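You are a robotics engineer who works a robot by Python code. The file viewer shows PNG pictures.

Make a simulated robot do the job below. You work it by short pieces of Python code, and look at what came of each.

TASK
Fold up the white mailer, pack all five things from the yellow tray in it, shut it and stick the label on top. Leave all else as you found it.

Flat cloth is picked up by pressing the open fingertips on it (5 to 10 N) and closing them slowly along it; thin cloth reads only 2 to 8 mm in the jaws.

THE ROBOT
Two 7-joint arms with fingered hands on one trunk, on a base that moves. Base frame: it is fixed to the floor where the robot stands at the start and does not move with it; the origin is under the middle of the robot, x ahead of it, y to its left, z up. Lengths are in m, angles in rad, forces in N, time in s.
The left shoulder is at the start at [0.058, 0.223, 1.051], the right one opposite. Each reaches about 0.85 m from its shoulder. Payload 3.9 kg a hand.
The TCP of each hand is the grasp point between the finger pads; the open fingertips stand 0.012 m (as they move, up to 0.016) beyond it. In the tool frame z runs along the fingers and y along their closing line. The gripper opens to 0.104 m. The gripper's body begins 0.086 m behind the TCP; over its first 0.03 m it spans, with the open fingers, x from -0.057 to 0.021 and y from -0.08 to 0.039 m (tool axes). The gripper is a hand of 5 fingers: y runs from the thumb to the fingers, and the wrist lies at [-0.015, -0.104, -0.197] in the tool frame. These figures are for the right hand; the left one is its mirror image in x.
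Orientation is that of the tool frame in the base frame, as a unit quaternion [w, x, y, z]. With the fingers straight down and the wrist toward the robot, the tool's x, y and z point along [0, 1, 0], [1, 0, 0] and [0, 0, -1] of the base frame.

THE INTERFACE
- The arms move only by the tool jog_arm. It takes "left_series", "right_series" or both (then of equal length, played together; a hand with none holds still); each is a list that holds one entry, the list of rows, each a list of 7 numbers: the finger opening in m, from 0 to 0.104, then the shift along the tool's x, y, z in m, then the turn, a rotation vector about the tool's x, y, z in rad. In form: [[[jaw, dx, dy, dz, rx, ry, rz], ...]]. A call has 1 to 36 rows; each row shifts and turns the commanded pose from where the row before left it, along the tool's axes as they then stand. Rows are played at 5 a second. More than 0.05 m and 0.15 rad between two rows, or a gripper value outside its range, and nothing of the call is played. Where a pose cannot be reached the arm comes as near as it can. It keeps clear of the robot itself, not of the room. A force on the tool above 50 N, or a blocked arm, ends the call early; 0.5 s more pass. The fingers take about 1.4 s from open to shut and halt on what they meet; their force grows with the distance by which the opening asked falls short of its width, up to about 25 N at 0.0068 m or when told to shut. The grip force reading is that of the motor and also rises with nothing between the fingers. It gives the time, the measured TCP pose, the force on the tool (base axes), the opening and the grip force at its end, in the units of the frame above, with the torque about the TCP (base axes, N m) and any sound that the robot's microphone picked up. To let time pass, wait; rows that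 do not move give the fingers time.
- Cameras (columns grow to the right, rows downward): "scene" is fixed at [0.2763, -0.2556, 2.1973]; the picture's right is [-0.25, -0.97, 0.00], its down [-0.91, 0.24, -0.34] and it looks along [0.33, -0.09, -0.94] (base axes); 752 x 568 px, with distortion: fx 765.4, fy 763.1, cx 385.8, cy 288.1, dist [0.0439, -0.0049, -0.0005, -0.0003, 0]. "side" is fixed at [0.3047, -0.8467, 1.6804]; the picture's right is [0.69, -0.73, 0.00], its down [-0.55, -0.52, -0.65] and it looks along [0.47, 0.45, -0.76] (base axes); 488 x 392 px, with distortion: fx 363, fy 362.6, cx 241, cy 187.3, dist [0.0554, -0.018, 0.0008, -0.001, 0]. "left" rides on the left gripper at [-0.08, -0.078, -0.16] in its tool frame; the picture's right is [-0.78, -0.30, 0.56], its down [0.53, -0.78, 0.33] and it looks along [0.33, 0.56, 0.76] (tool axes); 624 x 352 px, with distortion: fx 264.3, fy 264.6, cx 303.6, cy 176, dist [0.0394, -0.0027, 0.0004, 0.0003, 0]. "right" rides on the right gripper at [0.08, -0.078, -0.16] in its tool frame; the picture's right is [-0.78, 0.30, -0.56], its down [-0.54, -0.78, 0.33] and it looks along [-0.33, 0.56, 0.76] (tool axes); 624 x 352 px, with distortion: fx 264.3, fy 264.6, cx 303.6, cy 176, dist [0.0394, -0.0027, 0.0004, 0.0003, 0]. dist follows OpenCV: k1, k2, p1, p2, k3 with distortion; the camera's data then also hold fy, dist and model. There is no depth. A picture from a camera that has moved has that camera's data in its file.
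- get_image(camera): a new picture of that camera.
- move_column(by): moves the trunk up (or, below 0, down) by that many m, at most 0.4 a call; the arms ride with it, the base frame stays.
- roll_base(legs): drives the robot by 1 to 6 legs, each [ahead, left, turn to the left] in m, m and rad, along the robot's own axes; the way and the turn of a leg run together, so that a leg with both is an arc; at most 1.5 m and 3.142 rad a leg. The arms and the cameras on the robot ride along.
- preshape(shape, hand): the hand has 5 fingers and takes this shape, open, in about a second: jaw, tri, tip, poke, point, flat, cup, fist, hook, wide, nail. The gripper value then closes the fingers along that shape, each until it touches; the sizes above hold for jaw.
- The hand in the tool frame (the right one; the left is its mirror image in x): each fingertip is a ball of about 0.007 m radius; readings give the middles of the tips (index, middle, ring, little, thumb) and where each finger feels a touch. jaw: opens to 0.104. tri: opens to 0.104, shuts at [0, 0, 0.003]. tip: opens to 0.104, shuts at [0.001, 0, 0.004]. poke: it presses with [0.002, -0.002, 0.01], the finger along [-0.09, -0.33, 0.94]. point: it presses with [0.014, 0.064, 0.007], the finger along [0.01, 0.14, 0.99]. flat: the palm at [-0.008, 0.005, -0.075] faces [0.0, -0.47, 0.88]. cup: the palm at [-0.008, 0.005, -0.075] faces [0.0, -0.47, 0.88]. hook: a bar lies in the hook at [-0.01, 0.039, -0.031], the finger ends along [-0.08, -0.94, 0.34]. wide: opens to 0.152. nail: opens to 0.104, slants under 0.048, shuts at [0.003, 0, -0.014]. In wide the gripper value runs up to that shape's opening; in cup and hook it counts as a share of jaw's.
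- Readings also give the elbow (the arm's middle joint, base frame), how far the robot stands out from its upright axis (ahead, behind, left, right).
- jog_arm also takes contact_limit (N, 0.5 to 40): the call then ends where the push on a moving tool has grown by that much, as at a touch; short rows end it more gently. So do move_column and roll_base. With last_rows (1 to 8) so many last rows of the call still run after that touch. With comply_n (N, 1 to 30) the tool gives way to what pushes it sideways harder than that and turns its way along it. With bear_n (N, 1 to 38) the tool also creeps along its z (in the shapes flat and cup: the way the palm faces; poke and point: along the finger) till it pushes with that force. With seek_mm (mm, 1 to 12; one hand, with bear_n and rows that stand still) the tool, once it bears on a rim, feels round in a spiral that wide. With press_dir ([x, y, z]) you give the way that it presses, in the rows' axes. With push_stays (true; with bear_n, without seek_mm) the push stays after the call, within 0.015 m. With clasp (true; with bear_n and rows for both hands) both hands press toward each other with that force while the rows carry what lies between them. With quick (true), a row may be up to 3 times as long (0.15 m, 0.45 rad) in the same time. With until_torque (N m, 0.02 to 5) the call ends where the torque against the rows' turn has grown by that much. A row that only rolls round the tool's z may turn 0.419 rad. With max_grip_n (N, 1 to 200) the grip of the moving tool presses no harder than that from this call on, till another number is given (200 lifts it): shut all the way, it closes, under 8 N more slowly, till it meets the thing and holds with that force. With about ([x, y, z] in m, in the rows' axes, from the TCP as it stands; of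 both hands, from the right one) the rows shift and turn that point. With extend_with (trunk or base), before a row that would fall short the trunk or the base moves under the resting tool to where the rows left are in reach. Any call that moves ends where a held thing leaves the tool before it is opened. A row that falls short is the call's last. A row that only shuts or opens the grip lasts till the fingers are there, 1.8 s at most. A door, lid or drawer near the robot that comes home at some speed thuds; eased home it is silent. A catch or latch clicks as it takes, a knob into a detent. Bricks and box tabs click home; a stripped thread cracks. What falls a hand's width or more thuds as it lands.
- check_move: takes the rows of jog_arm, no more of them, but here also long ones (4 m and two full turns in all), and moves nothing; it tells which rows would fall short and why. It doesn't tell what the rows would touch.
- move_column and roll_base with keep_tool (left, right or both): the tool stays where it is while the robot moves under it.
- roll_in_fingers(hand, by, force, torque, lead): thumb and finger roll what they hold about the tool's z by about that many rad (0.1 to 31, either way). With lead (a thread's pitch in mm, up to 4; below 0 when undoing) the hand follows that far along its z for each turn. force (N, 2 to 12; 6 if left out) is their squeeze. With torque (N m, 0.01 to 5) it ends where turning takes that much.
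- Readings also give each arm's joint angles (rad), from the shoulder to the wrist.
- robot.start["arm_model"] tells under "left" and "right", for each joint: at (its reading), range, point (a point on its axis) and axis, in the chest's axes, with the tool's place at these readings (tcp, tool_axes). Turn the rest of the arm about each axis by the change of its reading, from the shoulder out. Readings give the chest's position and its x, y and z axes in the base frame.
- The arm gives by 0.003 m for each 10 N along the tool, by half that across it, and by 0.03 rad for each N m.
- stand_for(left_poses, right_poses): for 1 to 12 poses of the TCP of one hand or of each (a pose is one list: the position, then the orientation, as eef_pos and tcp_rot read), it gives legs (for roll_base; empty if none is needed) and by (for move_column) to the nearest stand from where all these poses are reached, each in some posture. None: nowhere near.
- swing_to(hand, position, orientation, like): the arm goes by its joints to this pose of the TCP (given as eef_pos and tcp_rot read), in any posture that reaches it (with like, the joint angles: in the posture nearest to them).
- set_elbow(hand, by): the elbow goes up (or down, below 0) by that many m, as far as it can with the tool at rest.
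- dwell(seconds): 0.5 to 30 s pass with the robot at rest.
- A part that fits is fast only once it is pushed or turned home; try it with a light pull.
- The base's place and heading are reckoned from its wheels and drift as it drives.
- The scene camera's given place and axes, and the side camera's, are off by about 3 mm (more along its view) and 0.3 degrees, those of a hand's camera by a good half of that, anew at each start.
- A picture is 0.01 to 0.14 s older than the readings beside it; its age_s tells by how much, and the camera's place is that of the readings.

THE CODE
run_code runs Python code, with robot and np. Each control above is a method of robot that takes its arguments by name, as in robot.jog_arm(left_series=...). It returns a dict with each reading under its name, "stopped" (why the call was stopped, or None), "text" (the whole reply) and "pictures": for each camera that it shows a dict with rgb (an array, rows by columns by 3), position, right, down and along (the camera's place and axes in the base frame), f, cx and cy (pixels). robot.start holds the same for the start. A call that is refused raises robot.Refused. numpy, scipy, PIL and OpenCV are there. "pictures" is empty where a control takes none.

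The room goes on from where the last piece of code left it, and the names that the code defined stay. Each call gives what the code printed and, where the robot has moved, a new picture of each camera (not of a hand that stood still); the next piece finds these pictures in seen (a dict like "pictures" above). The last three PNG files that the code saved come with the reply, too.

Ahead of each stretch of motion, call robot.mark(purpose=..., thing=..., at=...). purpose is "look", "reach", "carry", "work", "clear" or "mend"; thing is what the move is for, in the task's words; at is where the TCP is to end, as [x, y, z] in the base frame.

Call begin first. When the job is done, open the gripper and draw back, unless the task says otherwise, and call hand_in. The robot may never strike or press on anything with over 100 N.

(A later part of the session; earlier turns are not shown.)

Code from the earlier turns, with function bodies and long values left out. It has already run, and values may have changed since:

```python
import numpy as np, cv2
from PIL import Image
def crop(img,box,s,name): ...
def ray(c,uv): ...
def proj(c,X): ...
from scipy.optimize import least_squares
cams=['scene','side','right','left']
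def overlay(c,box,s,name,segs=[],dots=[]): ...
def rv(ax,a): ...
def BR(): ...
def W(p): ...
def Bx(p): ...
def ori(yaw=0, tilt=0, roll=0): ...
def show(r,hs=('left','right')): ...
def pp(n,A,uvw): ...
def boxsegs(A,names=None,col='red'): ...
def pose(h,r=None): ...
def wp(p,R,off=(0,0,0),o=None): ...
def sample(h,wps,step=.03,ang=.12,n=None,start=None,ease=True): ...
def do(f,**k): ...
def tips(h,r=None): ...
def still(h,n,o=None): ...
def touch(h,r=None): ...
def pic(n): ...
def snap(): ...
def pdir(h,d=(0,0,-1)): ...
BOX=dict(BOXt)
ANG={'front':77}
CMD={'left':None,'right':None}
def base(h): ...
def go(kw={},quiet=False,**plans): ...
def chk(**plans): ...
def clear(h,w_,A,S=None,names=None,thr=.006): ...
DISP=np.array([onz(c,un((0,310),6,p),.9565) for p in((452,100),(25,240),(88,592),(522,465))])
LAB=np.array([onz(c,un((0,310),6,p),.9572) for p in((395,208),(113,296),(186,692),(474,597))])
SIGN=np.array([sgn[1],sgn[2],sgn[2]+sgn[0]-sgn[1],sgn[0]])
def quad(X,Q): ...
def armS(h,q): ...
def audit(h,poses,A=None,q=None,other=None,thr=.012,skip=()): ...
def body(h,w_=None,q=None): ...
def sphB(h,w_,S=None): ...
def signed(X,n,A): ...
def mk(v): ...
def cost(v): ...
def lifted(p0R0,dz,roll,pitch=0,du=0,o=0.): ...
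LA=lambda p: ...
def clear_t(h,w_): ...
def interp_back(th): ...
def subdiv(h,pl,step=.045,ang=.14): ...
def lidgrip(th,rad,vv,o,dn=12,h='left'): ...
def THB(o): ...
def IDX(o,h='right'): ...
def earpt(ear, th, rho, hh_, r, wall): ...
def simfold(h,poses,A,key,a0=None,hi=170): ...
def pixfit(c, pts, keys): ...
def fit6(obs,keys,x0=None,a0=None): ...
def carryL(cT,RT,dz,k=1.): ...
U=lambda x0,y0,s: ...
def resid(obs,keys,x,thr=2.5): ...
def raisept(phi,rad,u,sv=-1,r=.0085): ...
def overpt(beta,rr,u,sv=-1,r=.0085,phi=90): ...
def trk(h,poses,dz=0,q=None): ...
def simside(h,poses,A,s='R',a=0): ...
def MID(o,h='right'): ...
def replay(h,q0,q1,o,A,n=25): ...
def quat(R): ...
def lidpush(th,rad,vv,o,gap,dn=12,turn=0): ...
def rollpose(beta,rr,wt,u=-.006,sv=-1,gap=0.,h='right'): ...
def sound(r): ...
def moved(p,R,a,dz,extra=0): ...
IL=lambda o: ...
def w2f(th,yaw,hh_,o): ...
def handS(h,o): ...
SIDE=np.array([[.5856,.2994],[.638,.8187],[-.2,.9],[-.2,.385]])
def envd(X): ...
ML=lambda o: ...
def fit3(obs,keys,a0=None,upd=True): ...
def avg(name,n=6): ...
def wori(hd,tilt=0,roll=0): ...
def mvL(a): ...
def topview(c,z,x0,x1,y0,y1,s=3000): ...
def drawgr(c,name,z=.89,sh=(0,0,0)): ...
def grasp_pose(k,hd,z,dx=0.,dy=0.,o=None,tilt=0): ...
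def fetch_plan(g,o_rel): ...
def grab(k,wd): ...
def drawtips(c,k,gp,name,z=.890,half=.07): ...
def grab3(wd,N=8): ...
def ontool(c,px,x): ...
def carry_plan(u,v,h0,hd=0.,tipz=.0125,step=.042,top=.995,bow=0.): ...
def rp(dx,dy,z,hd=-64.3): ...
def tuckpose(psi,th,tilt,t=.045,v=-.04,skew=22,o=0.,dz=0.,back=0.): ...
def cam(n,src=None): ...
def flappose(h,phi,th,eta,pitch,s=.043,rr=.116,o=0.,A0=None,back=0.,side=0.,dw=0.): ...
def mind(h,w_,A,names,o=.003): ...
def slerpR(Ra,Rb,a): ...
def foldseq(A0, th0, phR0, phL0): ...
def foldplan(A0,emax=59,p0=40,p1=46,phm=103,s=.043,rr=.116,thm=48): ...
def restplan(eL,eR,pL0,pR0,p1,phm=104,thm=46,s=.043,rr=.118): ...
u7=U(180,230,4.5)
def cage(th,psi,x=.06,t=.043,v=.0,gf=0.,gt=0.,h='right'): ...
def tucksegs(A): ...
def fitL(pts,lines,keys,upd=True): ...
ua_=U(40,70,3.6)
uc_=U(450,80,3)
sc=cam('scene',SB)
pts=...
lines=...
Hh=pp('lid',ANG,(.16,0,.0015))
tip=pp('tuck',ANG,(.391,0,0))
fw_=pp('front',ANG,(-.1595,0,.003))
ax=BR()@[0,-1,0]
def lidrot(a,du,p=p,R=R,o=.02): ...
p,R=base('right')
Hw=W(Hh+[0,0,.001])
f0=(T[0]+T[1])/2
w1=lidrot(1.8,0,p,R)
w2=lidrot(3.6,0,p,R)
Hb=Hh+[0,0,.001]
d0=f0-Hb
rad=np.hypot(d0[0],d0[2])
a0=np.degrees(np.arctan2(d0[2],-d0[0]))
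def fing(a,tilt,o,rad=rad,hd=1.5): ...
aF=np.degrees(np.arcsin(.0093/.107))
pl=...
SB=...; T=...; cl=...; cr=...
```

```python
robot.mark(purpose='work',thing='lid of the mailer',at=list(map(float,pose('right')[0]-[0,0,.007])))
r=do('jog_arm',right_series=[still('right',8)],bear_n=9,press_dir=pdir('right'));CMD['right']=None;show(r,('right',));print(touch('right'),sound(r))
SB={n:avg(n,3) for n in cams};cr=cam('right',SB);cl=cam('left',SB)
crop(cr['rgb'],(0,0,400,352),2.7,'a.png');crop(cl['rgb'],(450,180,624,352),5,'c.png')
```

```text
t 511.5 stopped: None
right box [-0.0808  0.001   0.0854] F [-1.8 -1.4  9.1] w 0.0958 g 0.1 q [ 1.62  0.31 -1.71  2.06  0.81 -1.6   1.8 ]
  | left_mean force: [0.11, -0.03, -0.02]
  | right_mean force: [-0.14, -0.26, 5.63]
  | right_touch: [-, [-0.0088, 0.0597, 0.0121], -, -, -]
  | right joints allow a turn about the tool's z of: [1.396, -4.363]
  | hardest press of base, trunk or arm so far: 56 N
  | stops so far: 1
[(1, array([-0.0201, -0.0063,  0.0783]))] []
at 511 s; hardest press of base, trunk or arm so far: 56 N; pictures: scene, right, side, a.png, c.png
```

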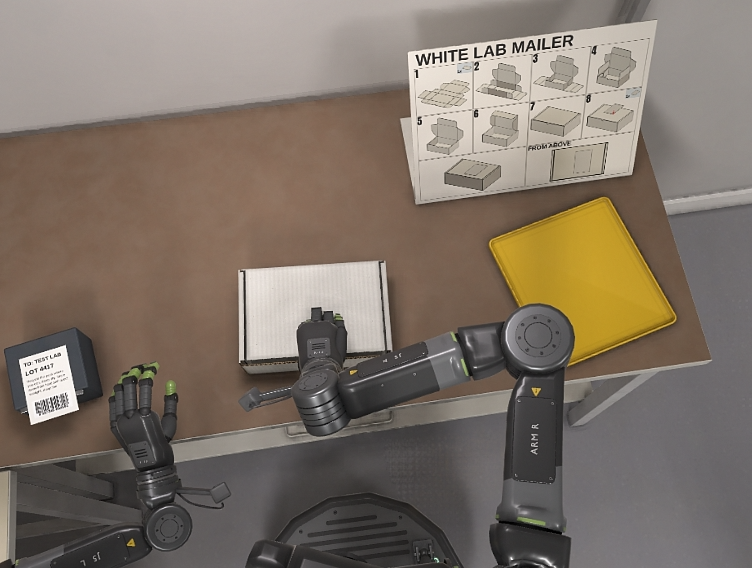

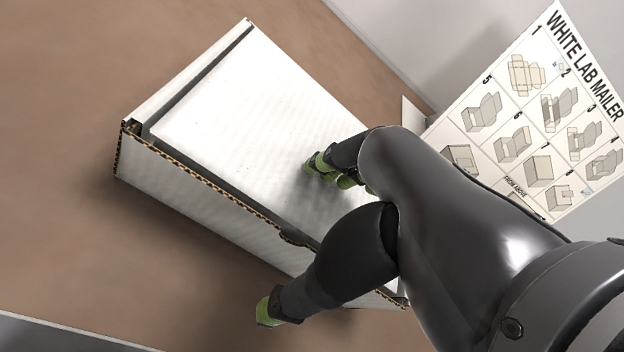

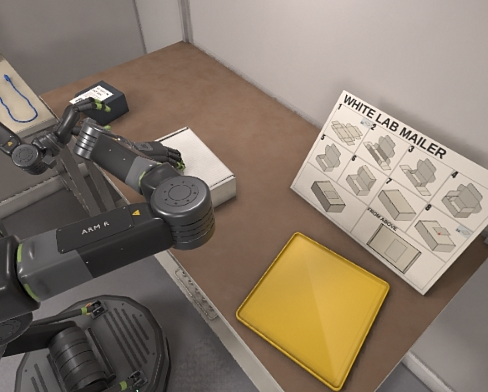

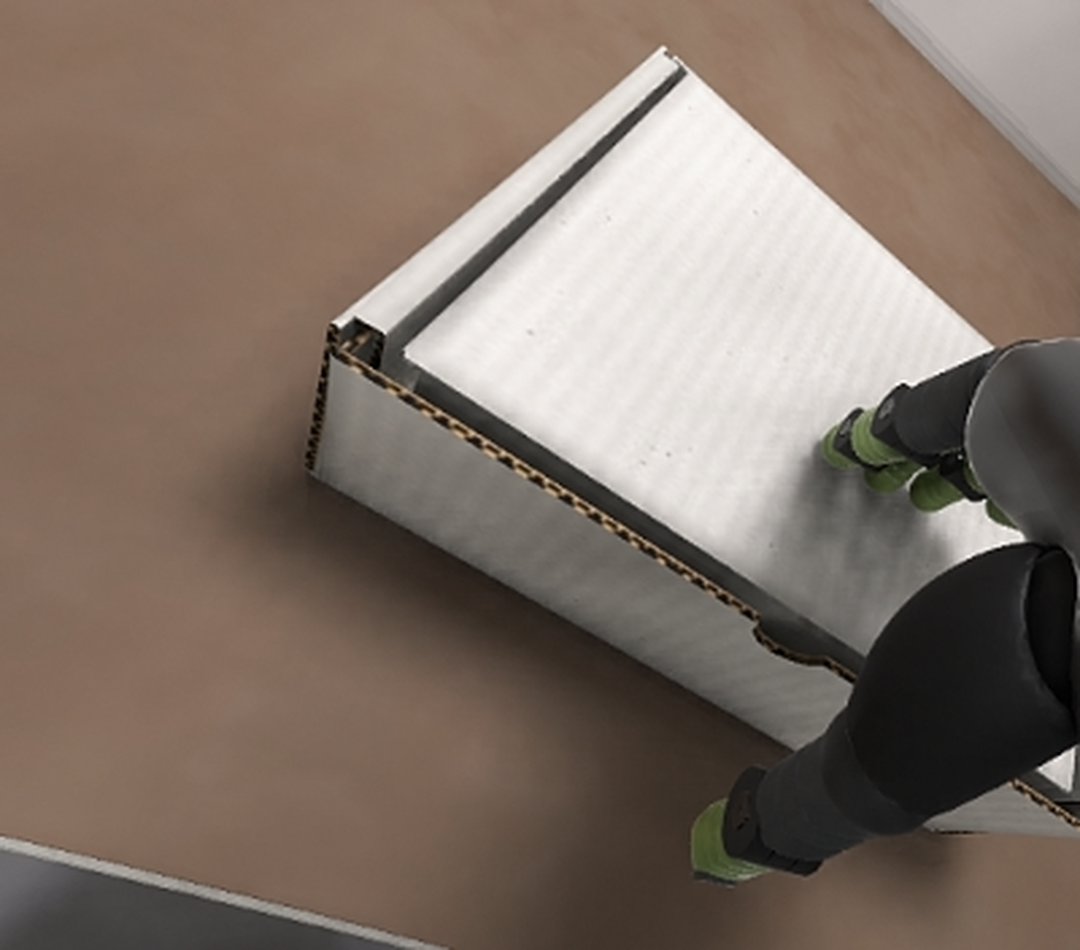

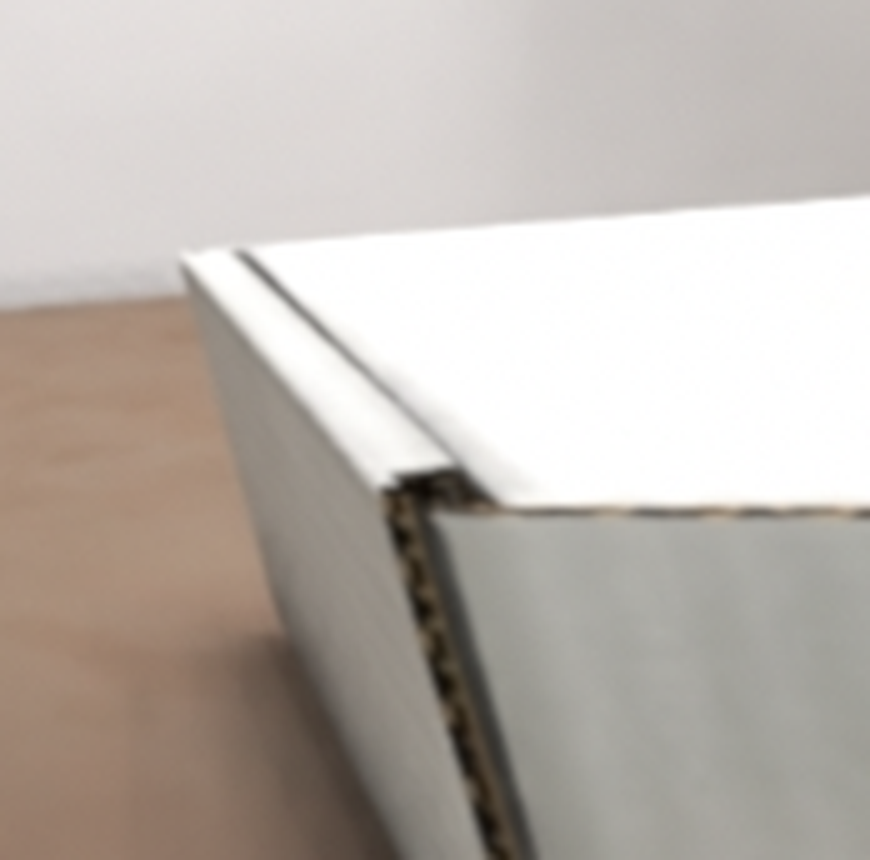

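```python
SL={n:avg(n,8) for n in('scene','side')};sc=cam('scene',SL);sd=cam('side',SL)
overlay(sc,(0,320,120,435),8,'a.png',segs=[np.vstack([LAB,LAB[:1]])])
overlay(sd,(55,70,145,135),11,'b.png',segs=[np.vstack([LAB,LAB[:1]])])
crop(SL['scene']['rgb'],(495,135,625,195),8,'c.png')
print(Bx(LAB),Bx(DISP))
```

```text
[[-0.0242  0.4112  0.0773]
 [-0.0427  0.4856  0.0773]
 [-0.1545  0.458   0.0773]
 [-0.1358  0.3842  0.0773]] [[ 0.0063  0.3976  0.0766]
 [-0.0243  0.5108  0.0766]
 [-0.1248  0.486   0.0766]
 [-0.1003  0.3735  0.0766]]
at 511 s; hardest press of base, trunk or arm so far: 56 N; pictures: a.png, b.png, c.png
```

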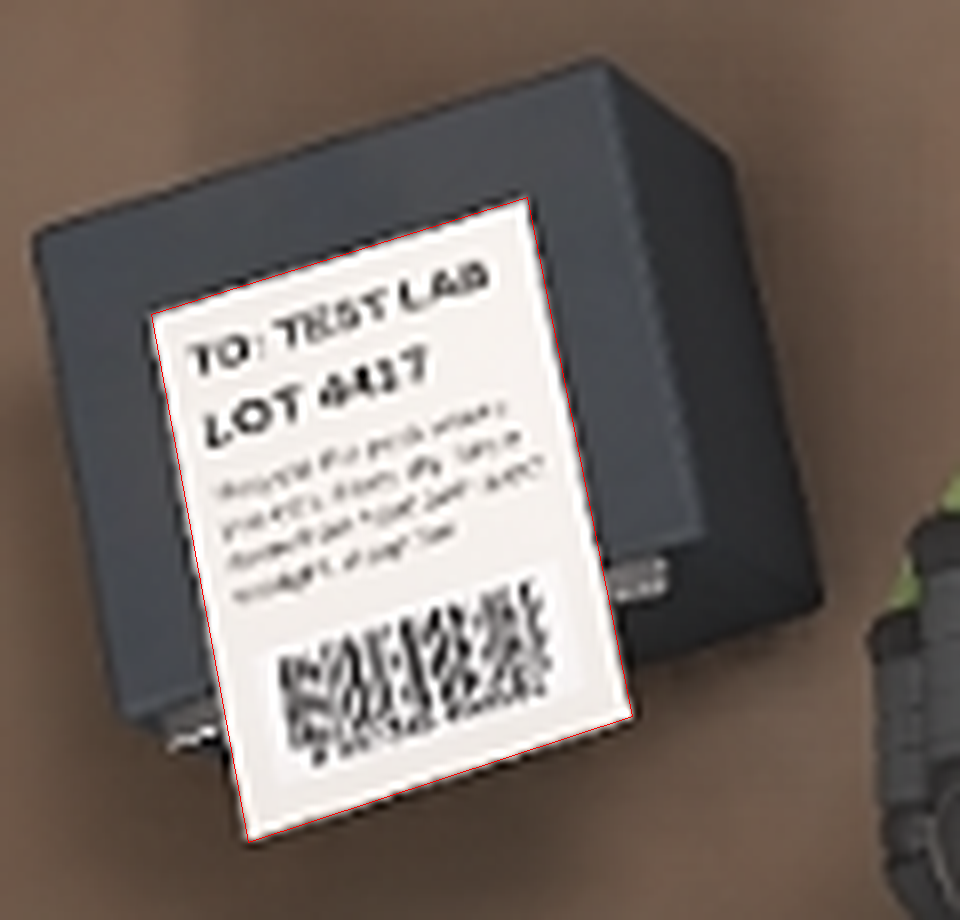

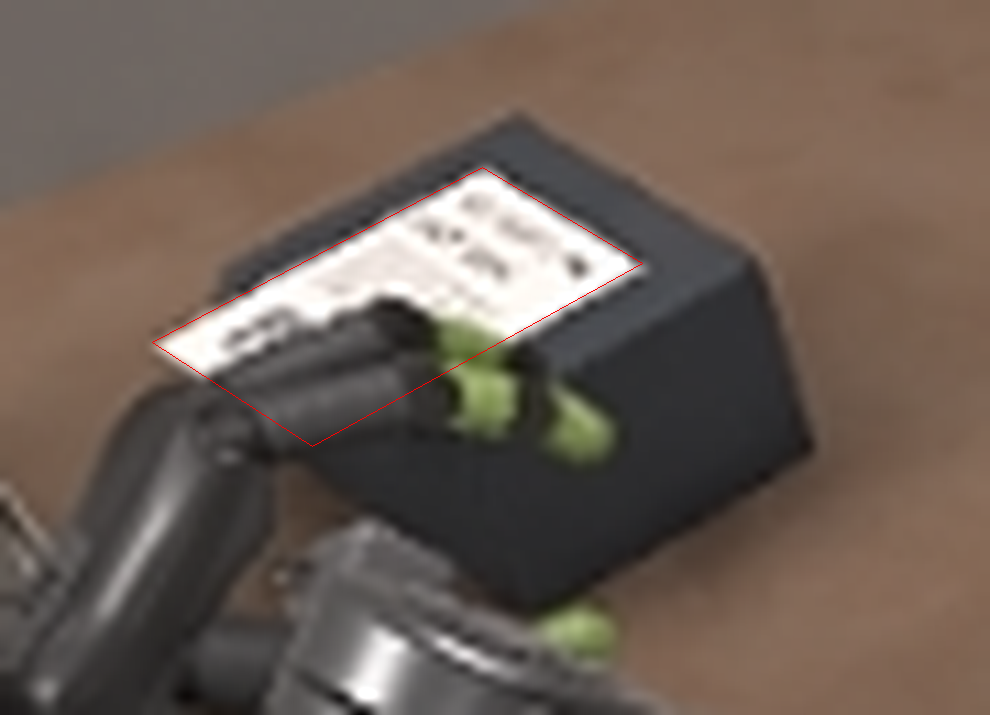

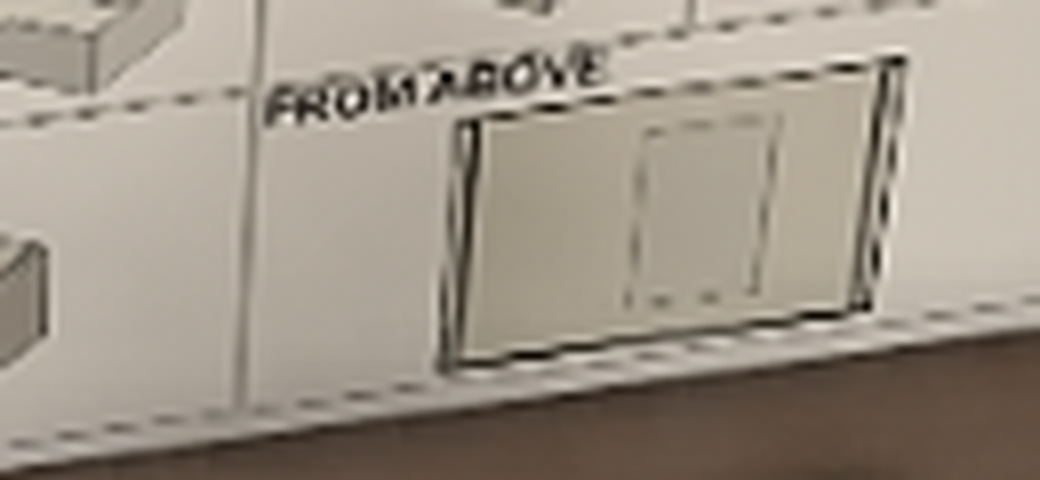

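```python
uS=U(495,135,8);src=np.array([uS(*q) for q in[(459,121),(905,59),(866,310),(441,371)]],np.float32)
Wd,Hd=257*4,169*4;dst=np.array([[0,0],[Wd,0],[Wd,Hd],[0,Hd]],np.float32)+60
Hm=cv2.getPerspectiveTransform(src,dst)
Image.fromarray(cv2.warpPerspective(SL['scene']['rgb'],Hm,(Wd+120,Hd+120),flags=cv2.INTER_CUBIC)).save('a.png')
lab=cv2.perspectiveTransform(np.array([[uS(*q) for q in[(645,131),(781,117),(752,294),(627,306)]]],np.float32),Hm)[0]
print((lab-60)/4-[128.5,84.5],((lab-60)/4-[128.5,84.5]).mean(0))
for nme in ['SC','P25','P21','P20','P2','P3','P4']:
    s_=globals().get(nme)
    if isinstance(s_,dict) and 'right' in s_:
        c=s_['right'];print(nme,np.round(proj(c,SIGN.mean(0))),np.round(np.linalg.norm(SIGN.mean(0)-c['position']),2))
crop(pic('right')['rgb'],(420,0,624,230),4.5,'b.png')
```

```text
[[-19.5739 -60.9414]
 [ 59.8297 -57.6248]
 [ 56.5204  61.3073]
 [-19.0531  57.1449]] [19.4308 -0.0285]
SC [[ 941. 1333.]] 0.23
P25 [[591. 143.]] 0.74
P21 [[576. 168.]] 0.74
P20 [[505. 171.]] 0.69
P2 [[367. 108.]] 0.58
P3 [[367. 108.]] 0.58
P4 [[367. 108.]] 0.58
at 511 s; hardest press of base, trunk or arm so far: 56 N; pictures: a.png, b.png
```

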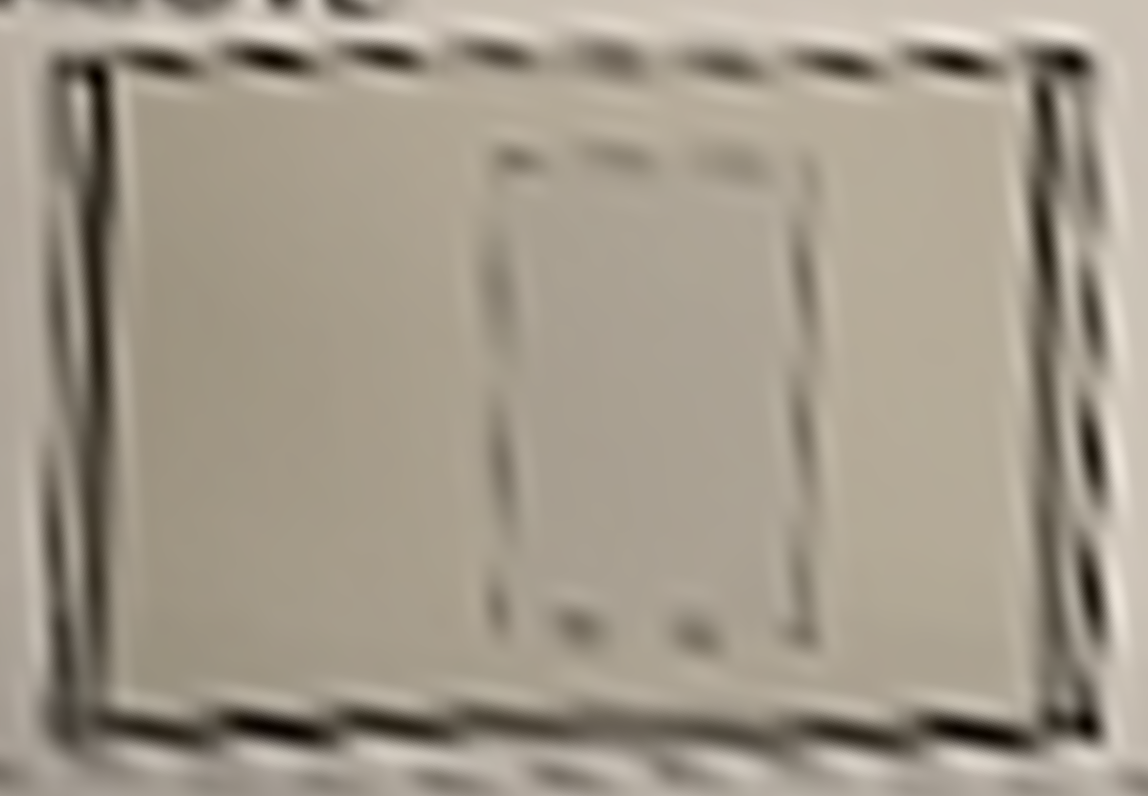

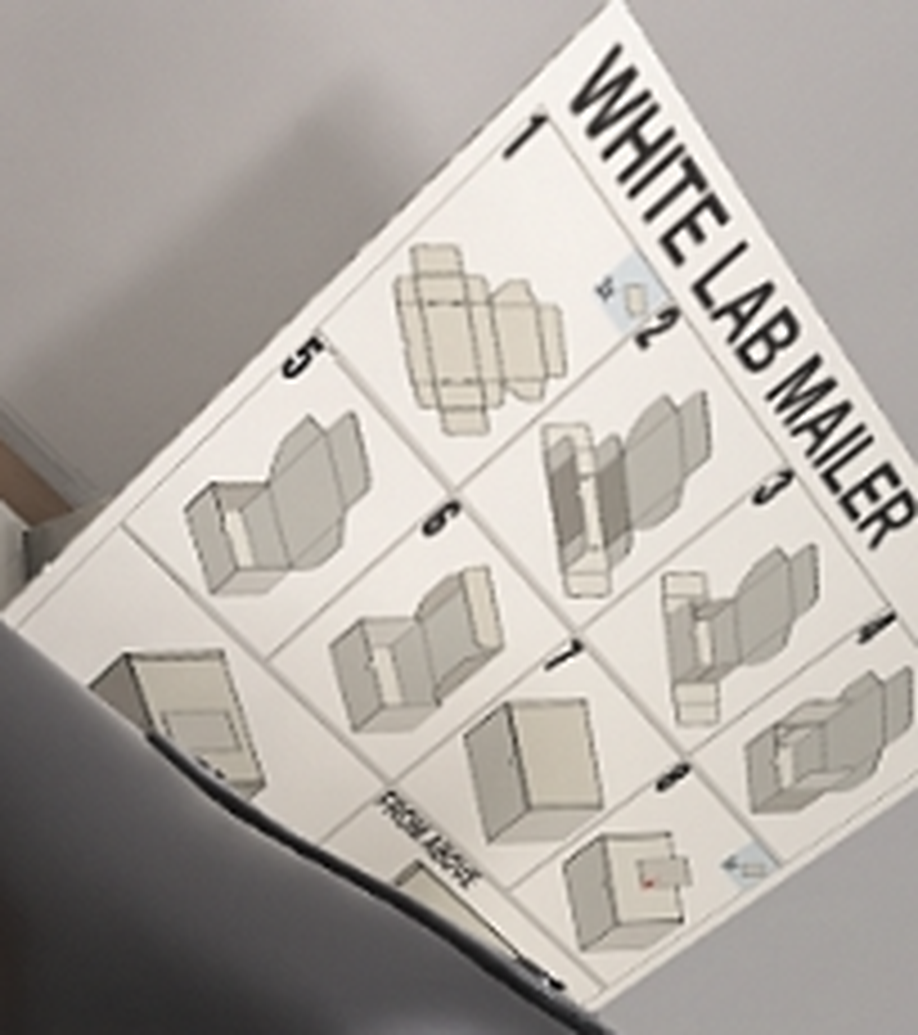

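```python
print(SIDE)
Ln=(LAB[2]+LAB[3])/2;Lf=(LAB[0]+LAB[1])/2;Ld=(Lf-Ln)/np.linalg.norm(Lf-Ln);hdL=np.degrees(np.arctan2(Ld[1],Ld[0]));print(Ln,Lf,hdL)
ANG.update(lid=93,tuck=86,dustL=89,dustR=89)
def labpose(depth,tilt=80,o=.036,dz=0.,lat=0.):
    R=wori(hdL,tilt);q=Ln+Ld*depth+[0,0,dz]+np.cross([0,0,1],Ld)*lat;return (q-R@[0,0,.003],R,o)
pcl,Rcl=pose('left');preL=labpose(-.035,dz=.006)
wL=[(np.array([.612,.06,.992]),slerpR(Rcl,preL[1],.45),.038),(np.array([.594,.14,.972]),slerpR(Rcl,preL[1],.9),.036),preL]
plL=sample('left',wL,step=.03,n=14)
p,R=base('right');p0=pose('right')[0]
waitR=wp([.045,-.075,.15],ori(65,-8),o=.012)
wR=[(p0+[0,0,.02],R,.09),(W([-.05,-.012,.14]),slerpR(R,waitR[1],.2),.07),(W([.0,-.05,.16]),slerpR(R,waitR[1],.62),.035),waitR]
plR=[(p0+[0,0,.002],R,.1)]+sample('right',wR,n=13,start=(p0+[0,0,.002],R,.1))
tR=audit('right',plR[2:],ANG,thr=.02)
tL=audit('left',plL+[labpose(-.01),labpose(.011)],ANG,thr=.04);print(np.round([x[0] for x in tL[::3]],2),tL[-1][4][3],tL[-1][4][5],tL[-1][4][1])
chk(left=plL,right=plR)
```

```text
[[ 0.5856  0.2994]
 [ 0.638   0.8187]
 [-0.2     0.9   ]
 [-0.2     0.385 ]]
[0.6336 0.1896 0.9572] [0.7483 0.198  0.9572] 4.175098972797399
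right ik err 0.000 margin 0.41 elbow z 0.28..0.33 {}
left ik err 0.000 margin 0.14 elbow z 0.18..0.25 {'label': '9mm row15 thumb0', 'disp': '20mm row15 thumb0', 'table': '33mm row15 thumb4'}
[[ 0.36  1.21 -1.24  2.38 -1.23 -1.42  2.24]
 [ 0.01  1.24 -0.98  2.35 -1.4  -1.44  2.22]
 [-0.17  1.31 -0.87  2.29 -1.51 -1.52  2.27]
 [-0.25  1.37 -0.86  2.19 -1.55 -1.63  2.33]
 [-0.25  1.44 -0.9   2.09 -1.53 -1.7   2.44]
 [-0.15  1.38 -0.85  1.98 -1.49 -1.56  2.49]] [0.2966 0.3485 1.111 ] [0.4287 0.1897 0.8891] [0.2544 0.0326 1.1891]
every row is in reach
at 511 s; hardest press of base, trunk or arm so far: 56 N; pictures: scene, side
```

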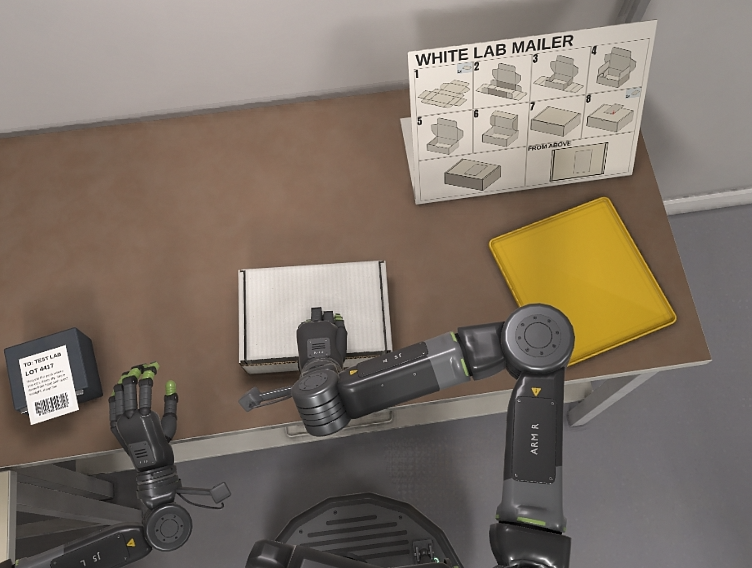

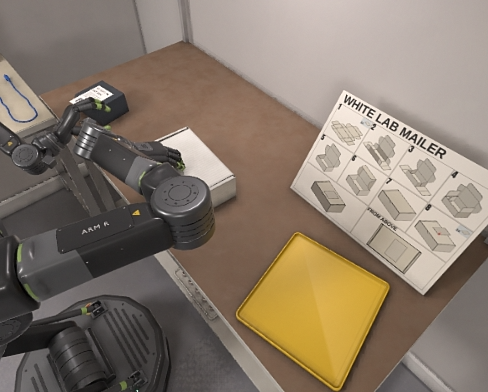

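```python
S=snap()
crop(S['scene']['rgb'],(0,120,520,520),2.2,'a.png')
crop(S['side']['rgb'],(0,0,488,392),2.2,'b.png')
for a,b in zip(plL,plR):
    print(np.round(a[0],3),round(a[2],3),'|',np.round(Bx(b[0]),3),round(b[2],3))
print(Ln,Lf,Ld,hdL)
print(pose('left'),pose('right'))
```

```text
[0.638 0.013 1.003] 0.04 | [-0.081  0.001  0.087] 0.1
[0.631 0.024 1.001] 0.039 | [-0.081  0.001  0.098] 0.095
[0.623 0.037 0.998] 0.039 | [-0.078  0.     0.114] 0.086
[0.616 0.05  0.994] 0.038 | [-0.061 -0.007  0.132] 0.076
[0.611 0.064 0.991] 0.038 | [-0.046 -0.014  0.142] 0.068
[0.606 0.078 0.987] 0.038 | [-0.034 -0.023  0.149] 0.06
[0.601 0.093 0.983] 0.037 | [-0.023 -0.032  0.155] 0.052
[0.598 0.108 0.98 ] 0.037 | [-0.013 -0.041  0.158] 0.044
[0.595 0.123 0.976] 0.036 | [-0.002 -0.049  0.16 ] 0.036
[0.594 0.138 0.972] 0.036 | [ 0.009 -0.056  0.16 ] 0.03
[0.594 0.153 0.969] 0.036 | [ 0.021 -0.062  0.158] 0.025
[0.594 0.168 0.967] 0.036 | [ 0.032 -0.068  0.156] 0.019
[0.595 0.181 0.965] 0.036 | [ 0.041 -0.073  0.152] 0.014
[0.596 0.187 0.964] 0.036 | [ 0.045 -0.075  0.15 ] 0.012
[0.6336 0.1896 0.9572] [0.7483 0.198  0.9572] [0.9973 0.0728 0.    ] 4.175098972797399
(array([0.6416, 0.0083, 1.0041]), array([[ 0.119 ,  0.3936,  0.9115],
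       [ 0.9298,  0.278 , -0.2414],
       [-0.3484,  0.8762, -0.3329]])) (array([ 0.6272, -0.2353,  0.9653]), array([[ 0.1427,  0.9863,  0.0827],
       [ 0.9898, -0.1421, -0.013 ],
       [-0.0011,  0.0837, -0.9965]]))
at 511 s; hardest press of base, trunk or arm so far: 56 N; pictures: a.png, b.png
```

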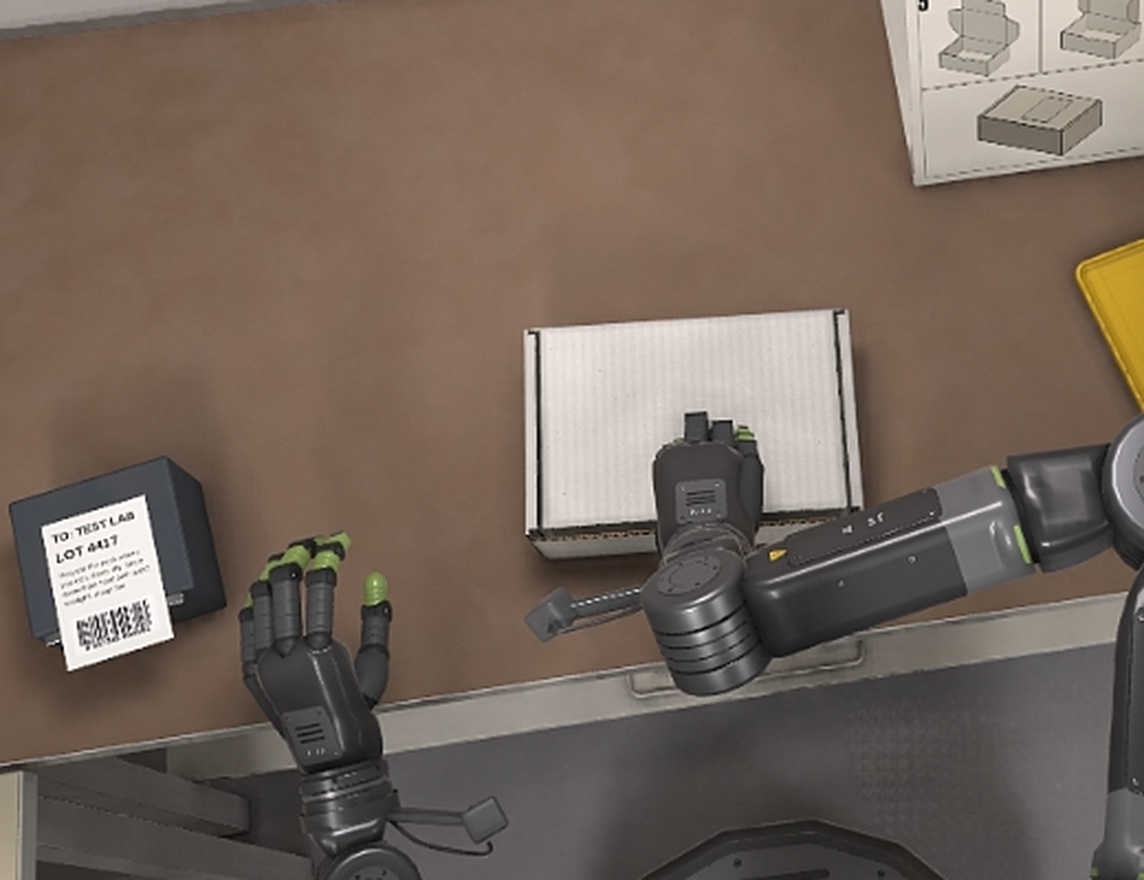

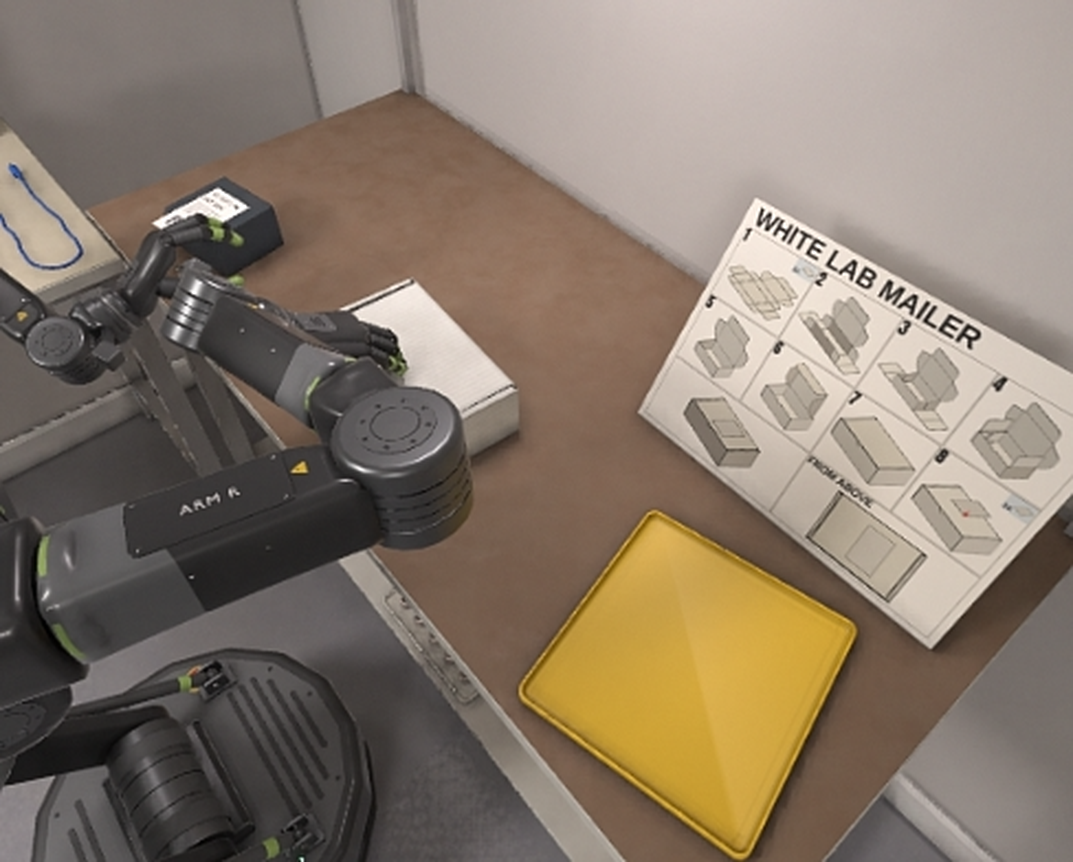

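```python
robot.mark(purpose='reach',thing='label',at=[float(x) for x in labpose(.011)[0]])
r=go({},left=plL,right=plR)
CMD['left']=None;CMD['right']=None
```

```text
left miss mm [-1.2  0.6  2.3] deg 0.5
right miss mm [ 2.8  0.9 -5. ] deg 1.0
t 514.8 stopped: None
left box [-0.1832  0.4127  0.0861] F [1.  0.3 0.4] w 0.0362 g 0.1 q [ 0.28  1.5  -1.47  2.1  -1.5  -1.78  2.46]
right box [ 0.0478 -0.0741  0.145 ] F [-0.3 -0.2 -1.2] w 0.0105 g 0.1 q [ 1.63  0.49 -1.46  1.34  1.7  -1.22 -0.26]
  | left joints allow a turn about the tool's z of: [2.269, -0.873]
  | right joints allow a turn about the tool's z of: [2.967, -1.047]
  | hardest press of base, trunk or arm so far: 56 N
  | stops so far: 1
at 515 s; hardest press of base, trunk or arm so far: 56 N; pictures: scene, right, left, side
```

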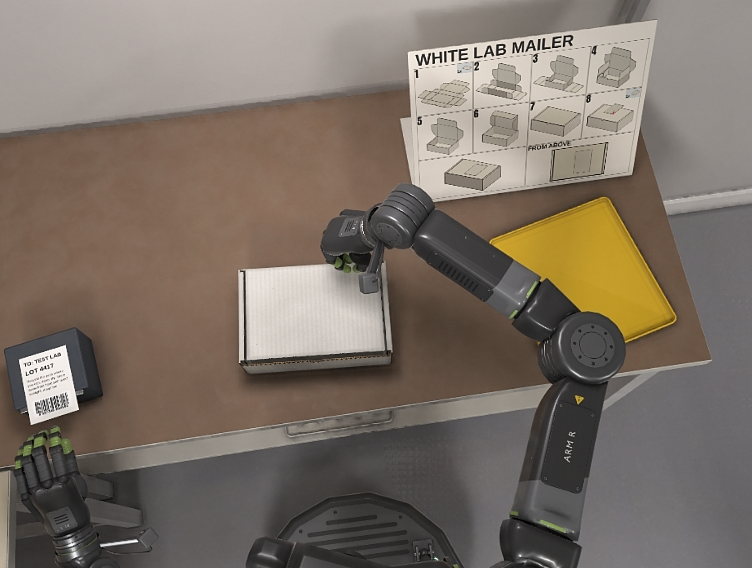

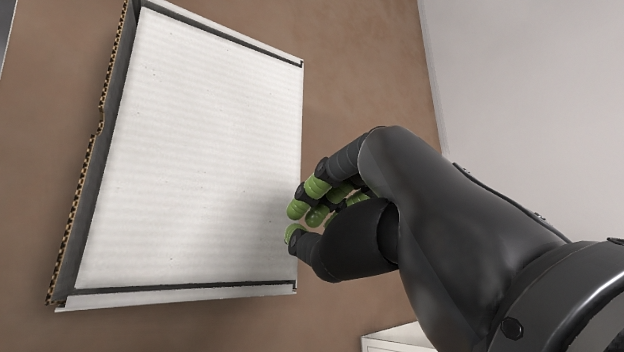

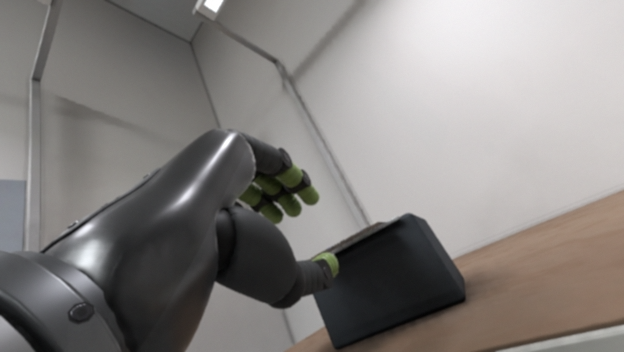

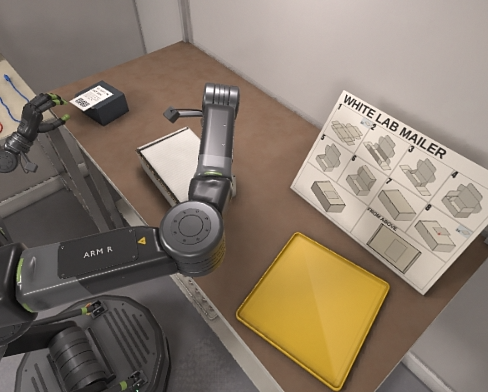

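```python
S={n:avg(n,5) for n in cams}
cl=cam('left',S);cr=cam('right',S);cs=cam('scene',S);cd=cam('side',S)
nl=np.cross([0,0,1],Ld)
LC=np.array([Ln+nl*.0385,Ln-nl*.0385,Lf-nl*.0385,Lf+nl*.0385,Ln+nl*.0385])
img=(np.clip((cl['rgb']/255.)**.6,0,1)*255).astype(np.uint8)
overlay(dict(cl,rgb=img),(270,150,480,352),5,'a.png',segs=[LC],dots=[])
crop(img,(270,150,480,352),5,'b.png')
overlay(cr,(20,0,340,330),3.2,'c.png',segs=boxsegs(ANG))
print(tips('left') if callable(tips) else None)
```

```text
[[-0.1734  0.4091  0.1114]
 [-0.1775  0.425   0.1097]
 [-0.1845  0.4398  0.1112]
 [-0.1994  0.4521  0.116 ]
 [-0.1848  0.412   0.0603]]
at 515 s; hardest press of base, trunk or arm so far: 56 N; pictures: a.png, b.png, c.png
```

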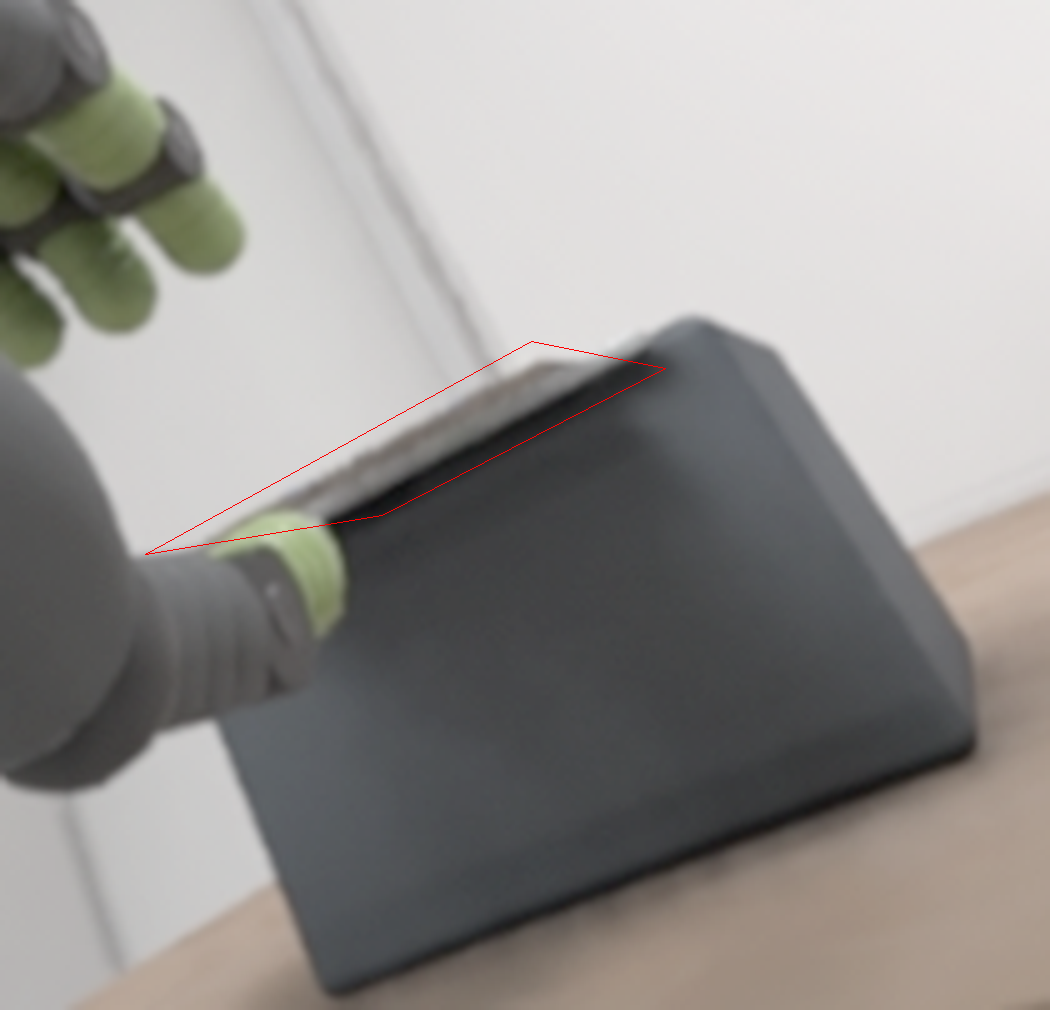

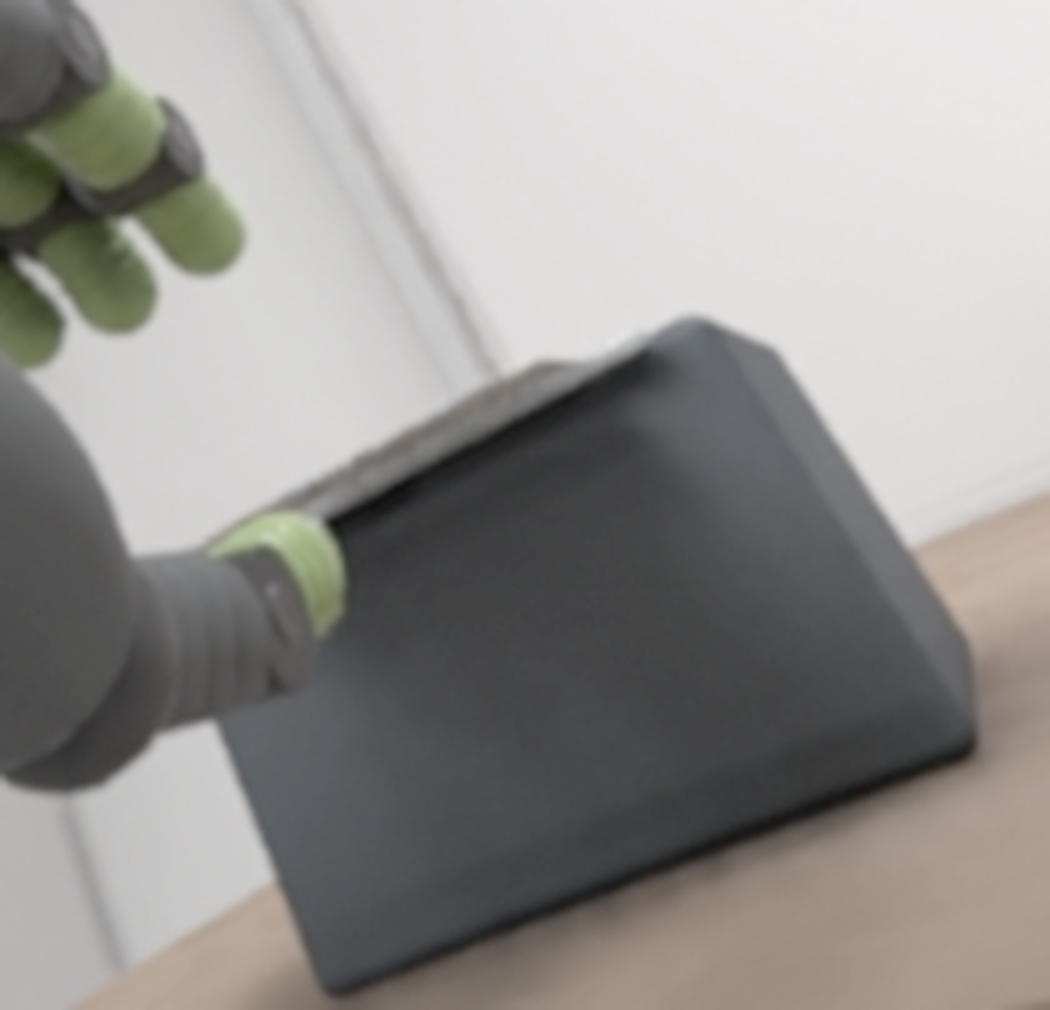

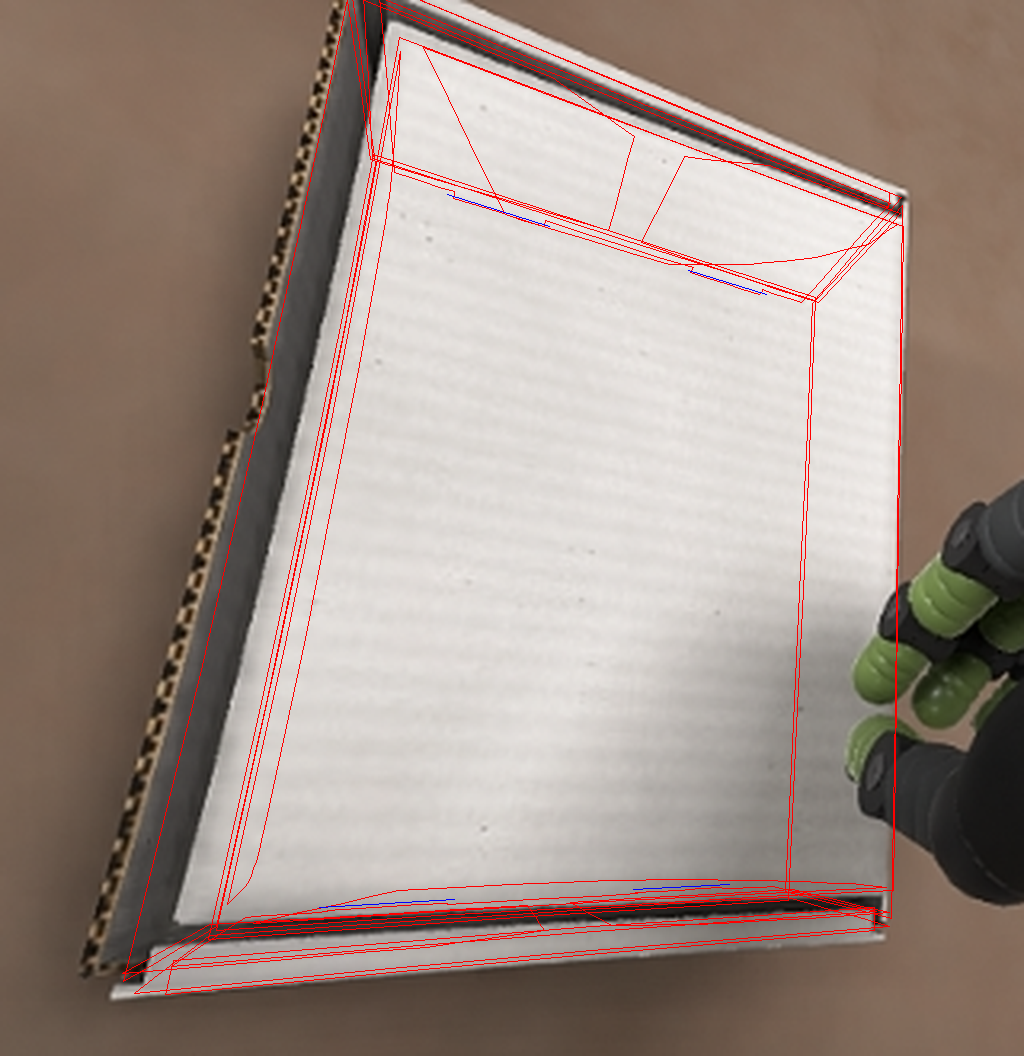

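```python
overlay(cs,(0,315,120,455),8,'a.png',segs=[LC])
overlay(cd,(40,65,140,135),10,'b.png',segs=[LC])
```

```text
at 515 s; hardest press of base, trunk or arm so far: 56 N; pictures: a.png, b.png
```

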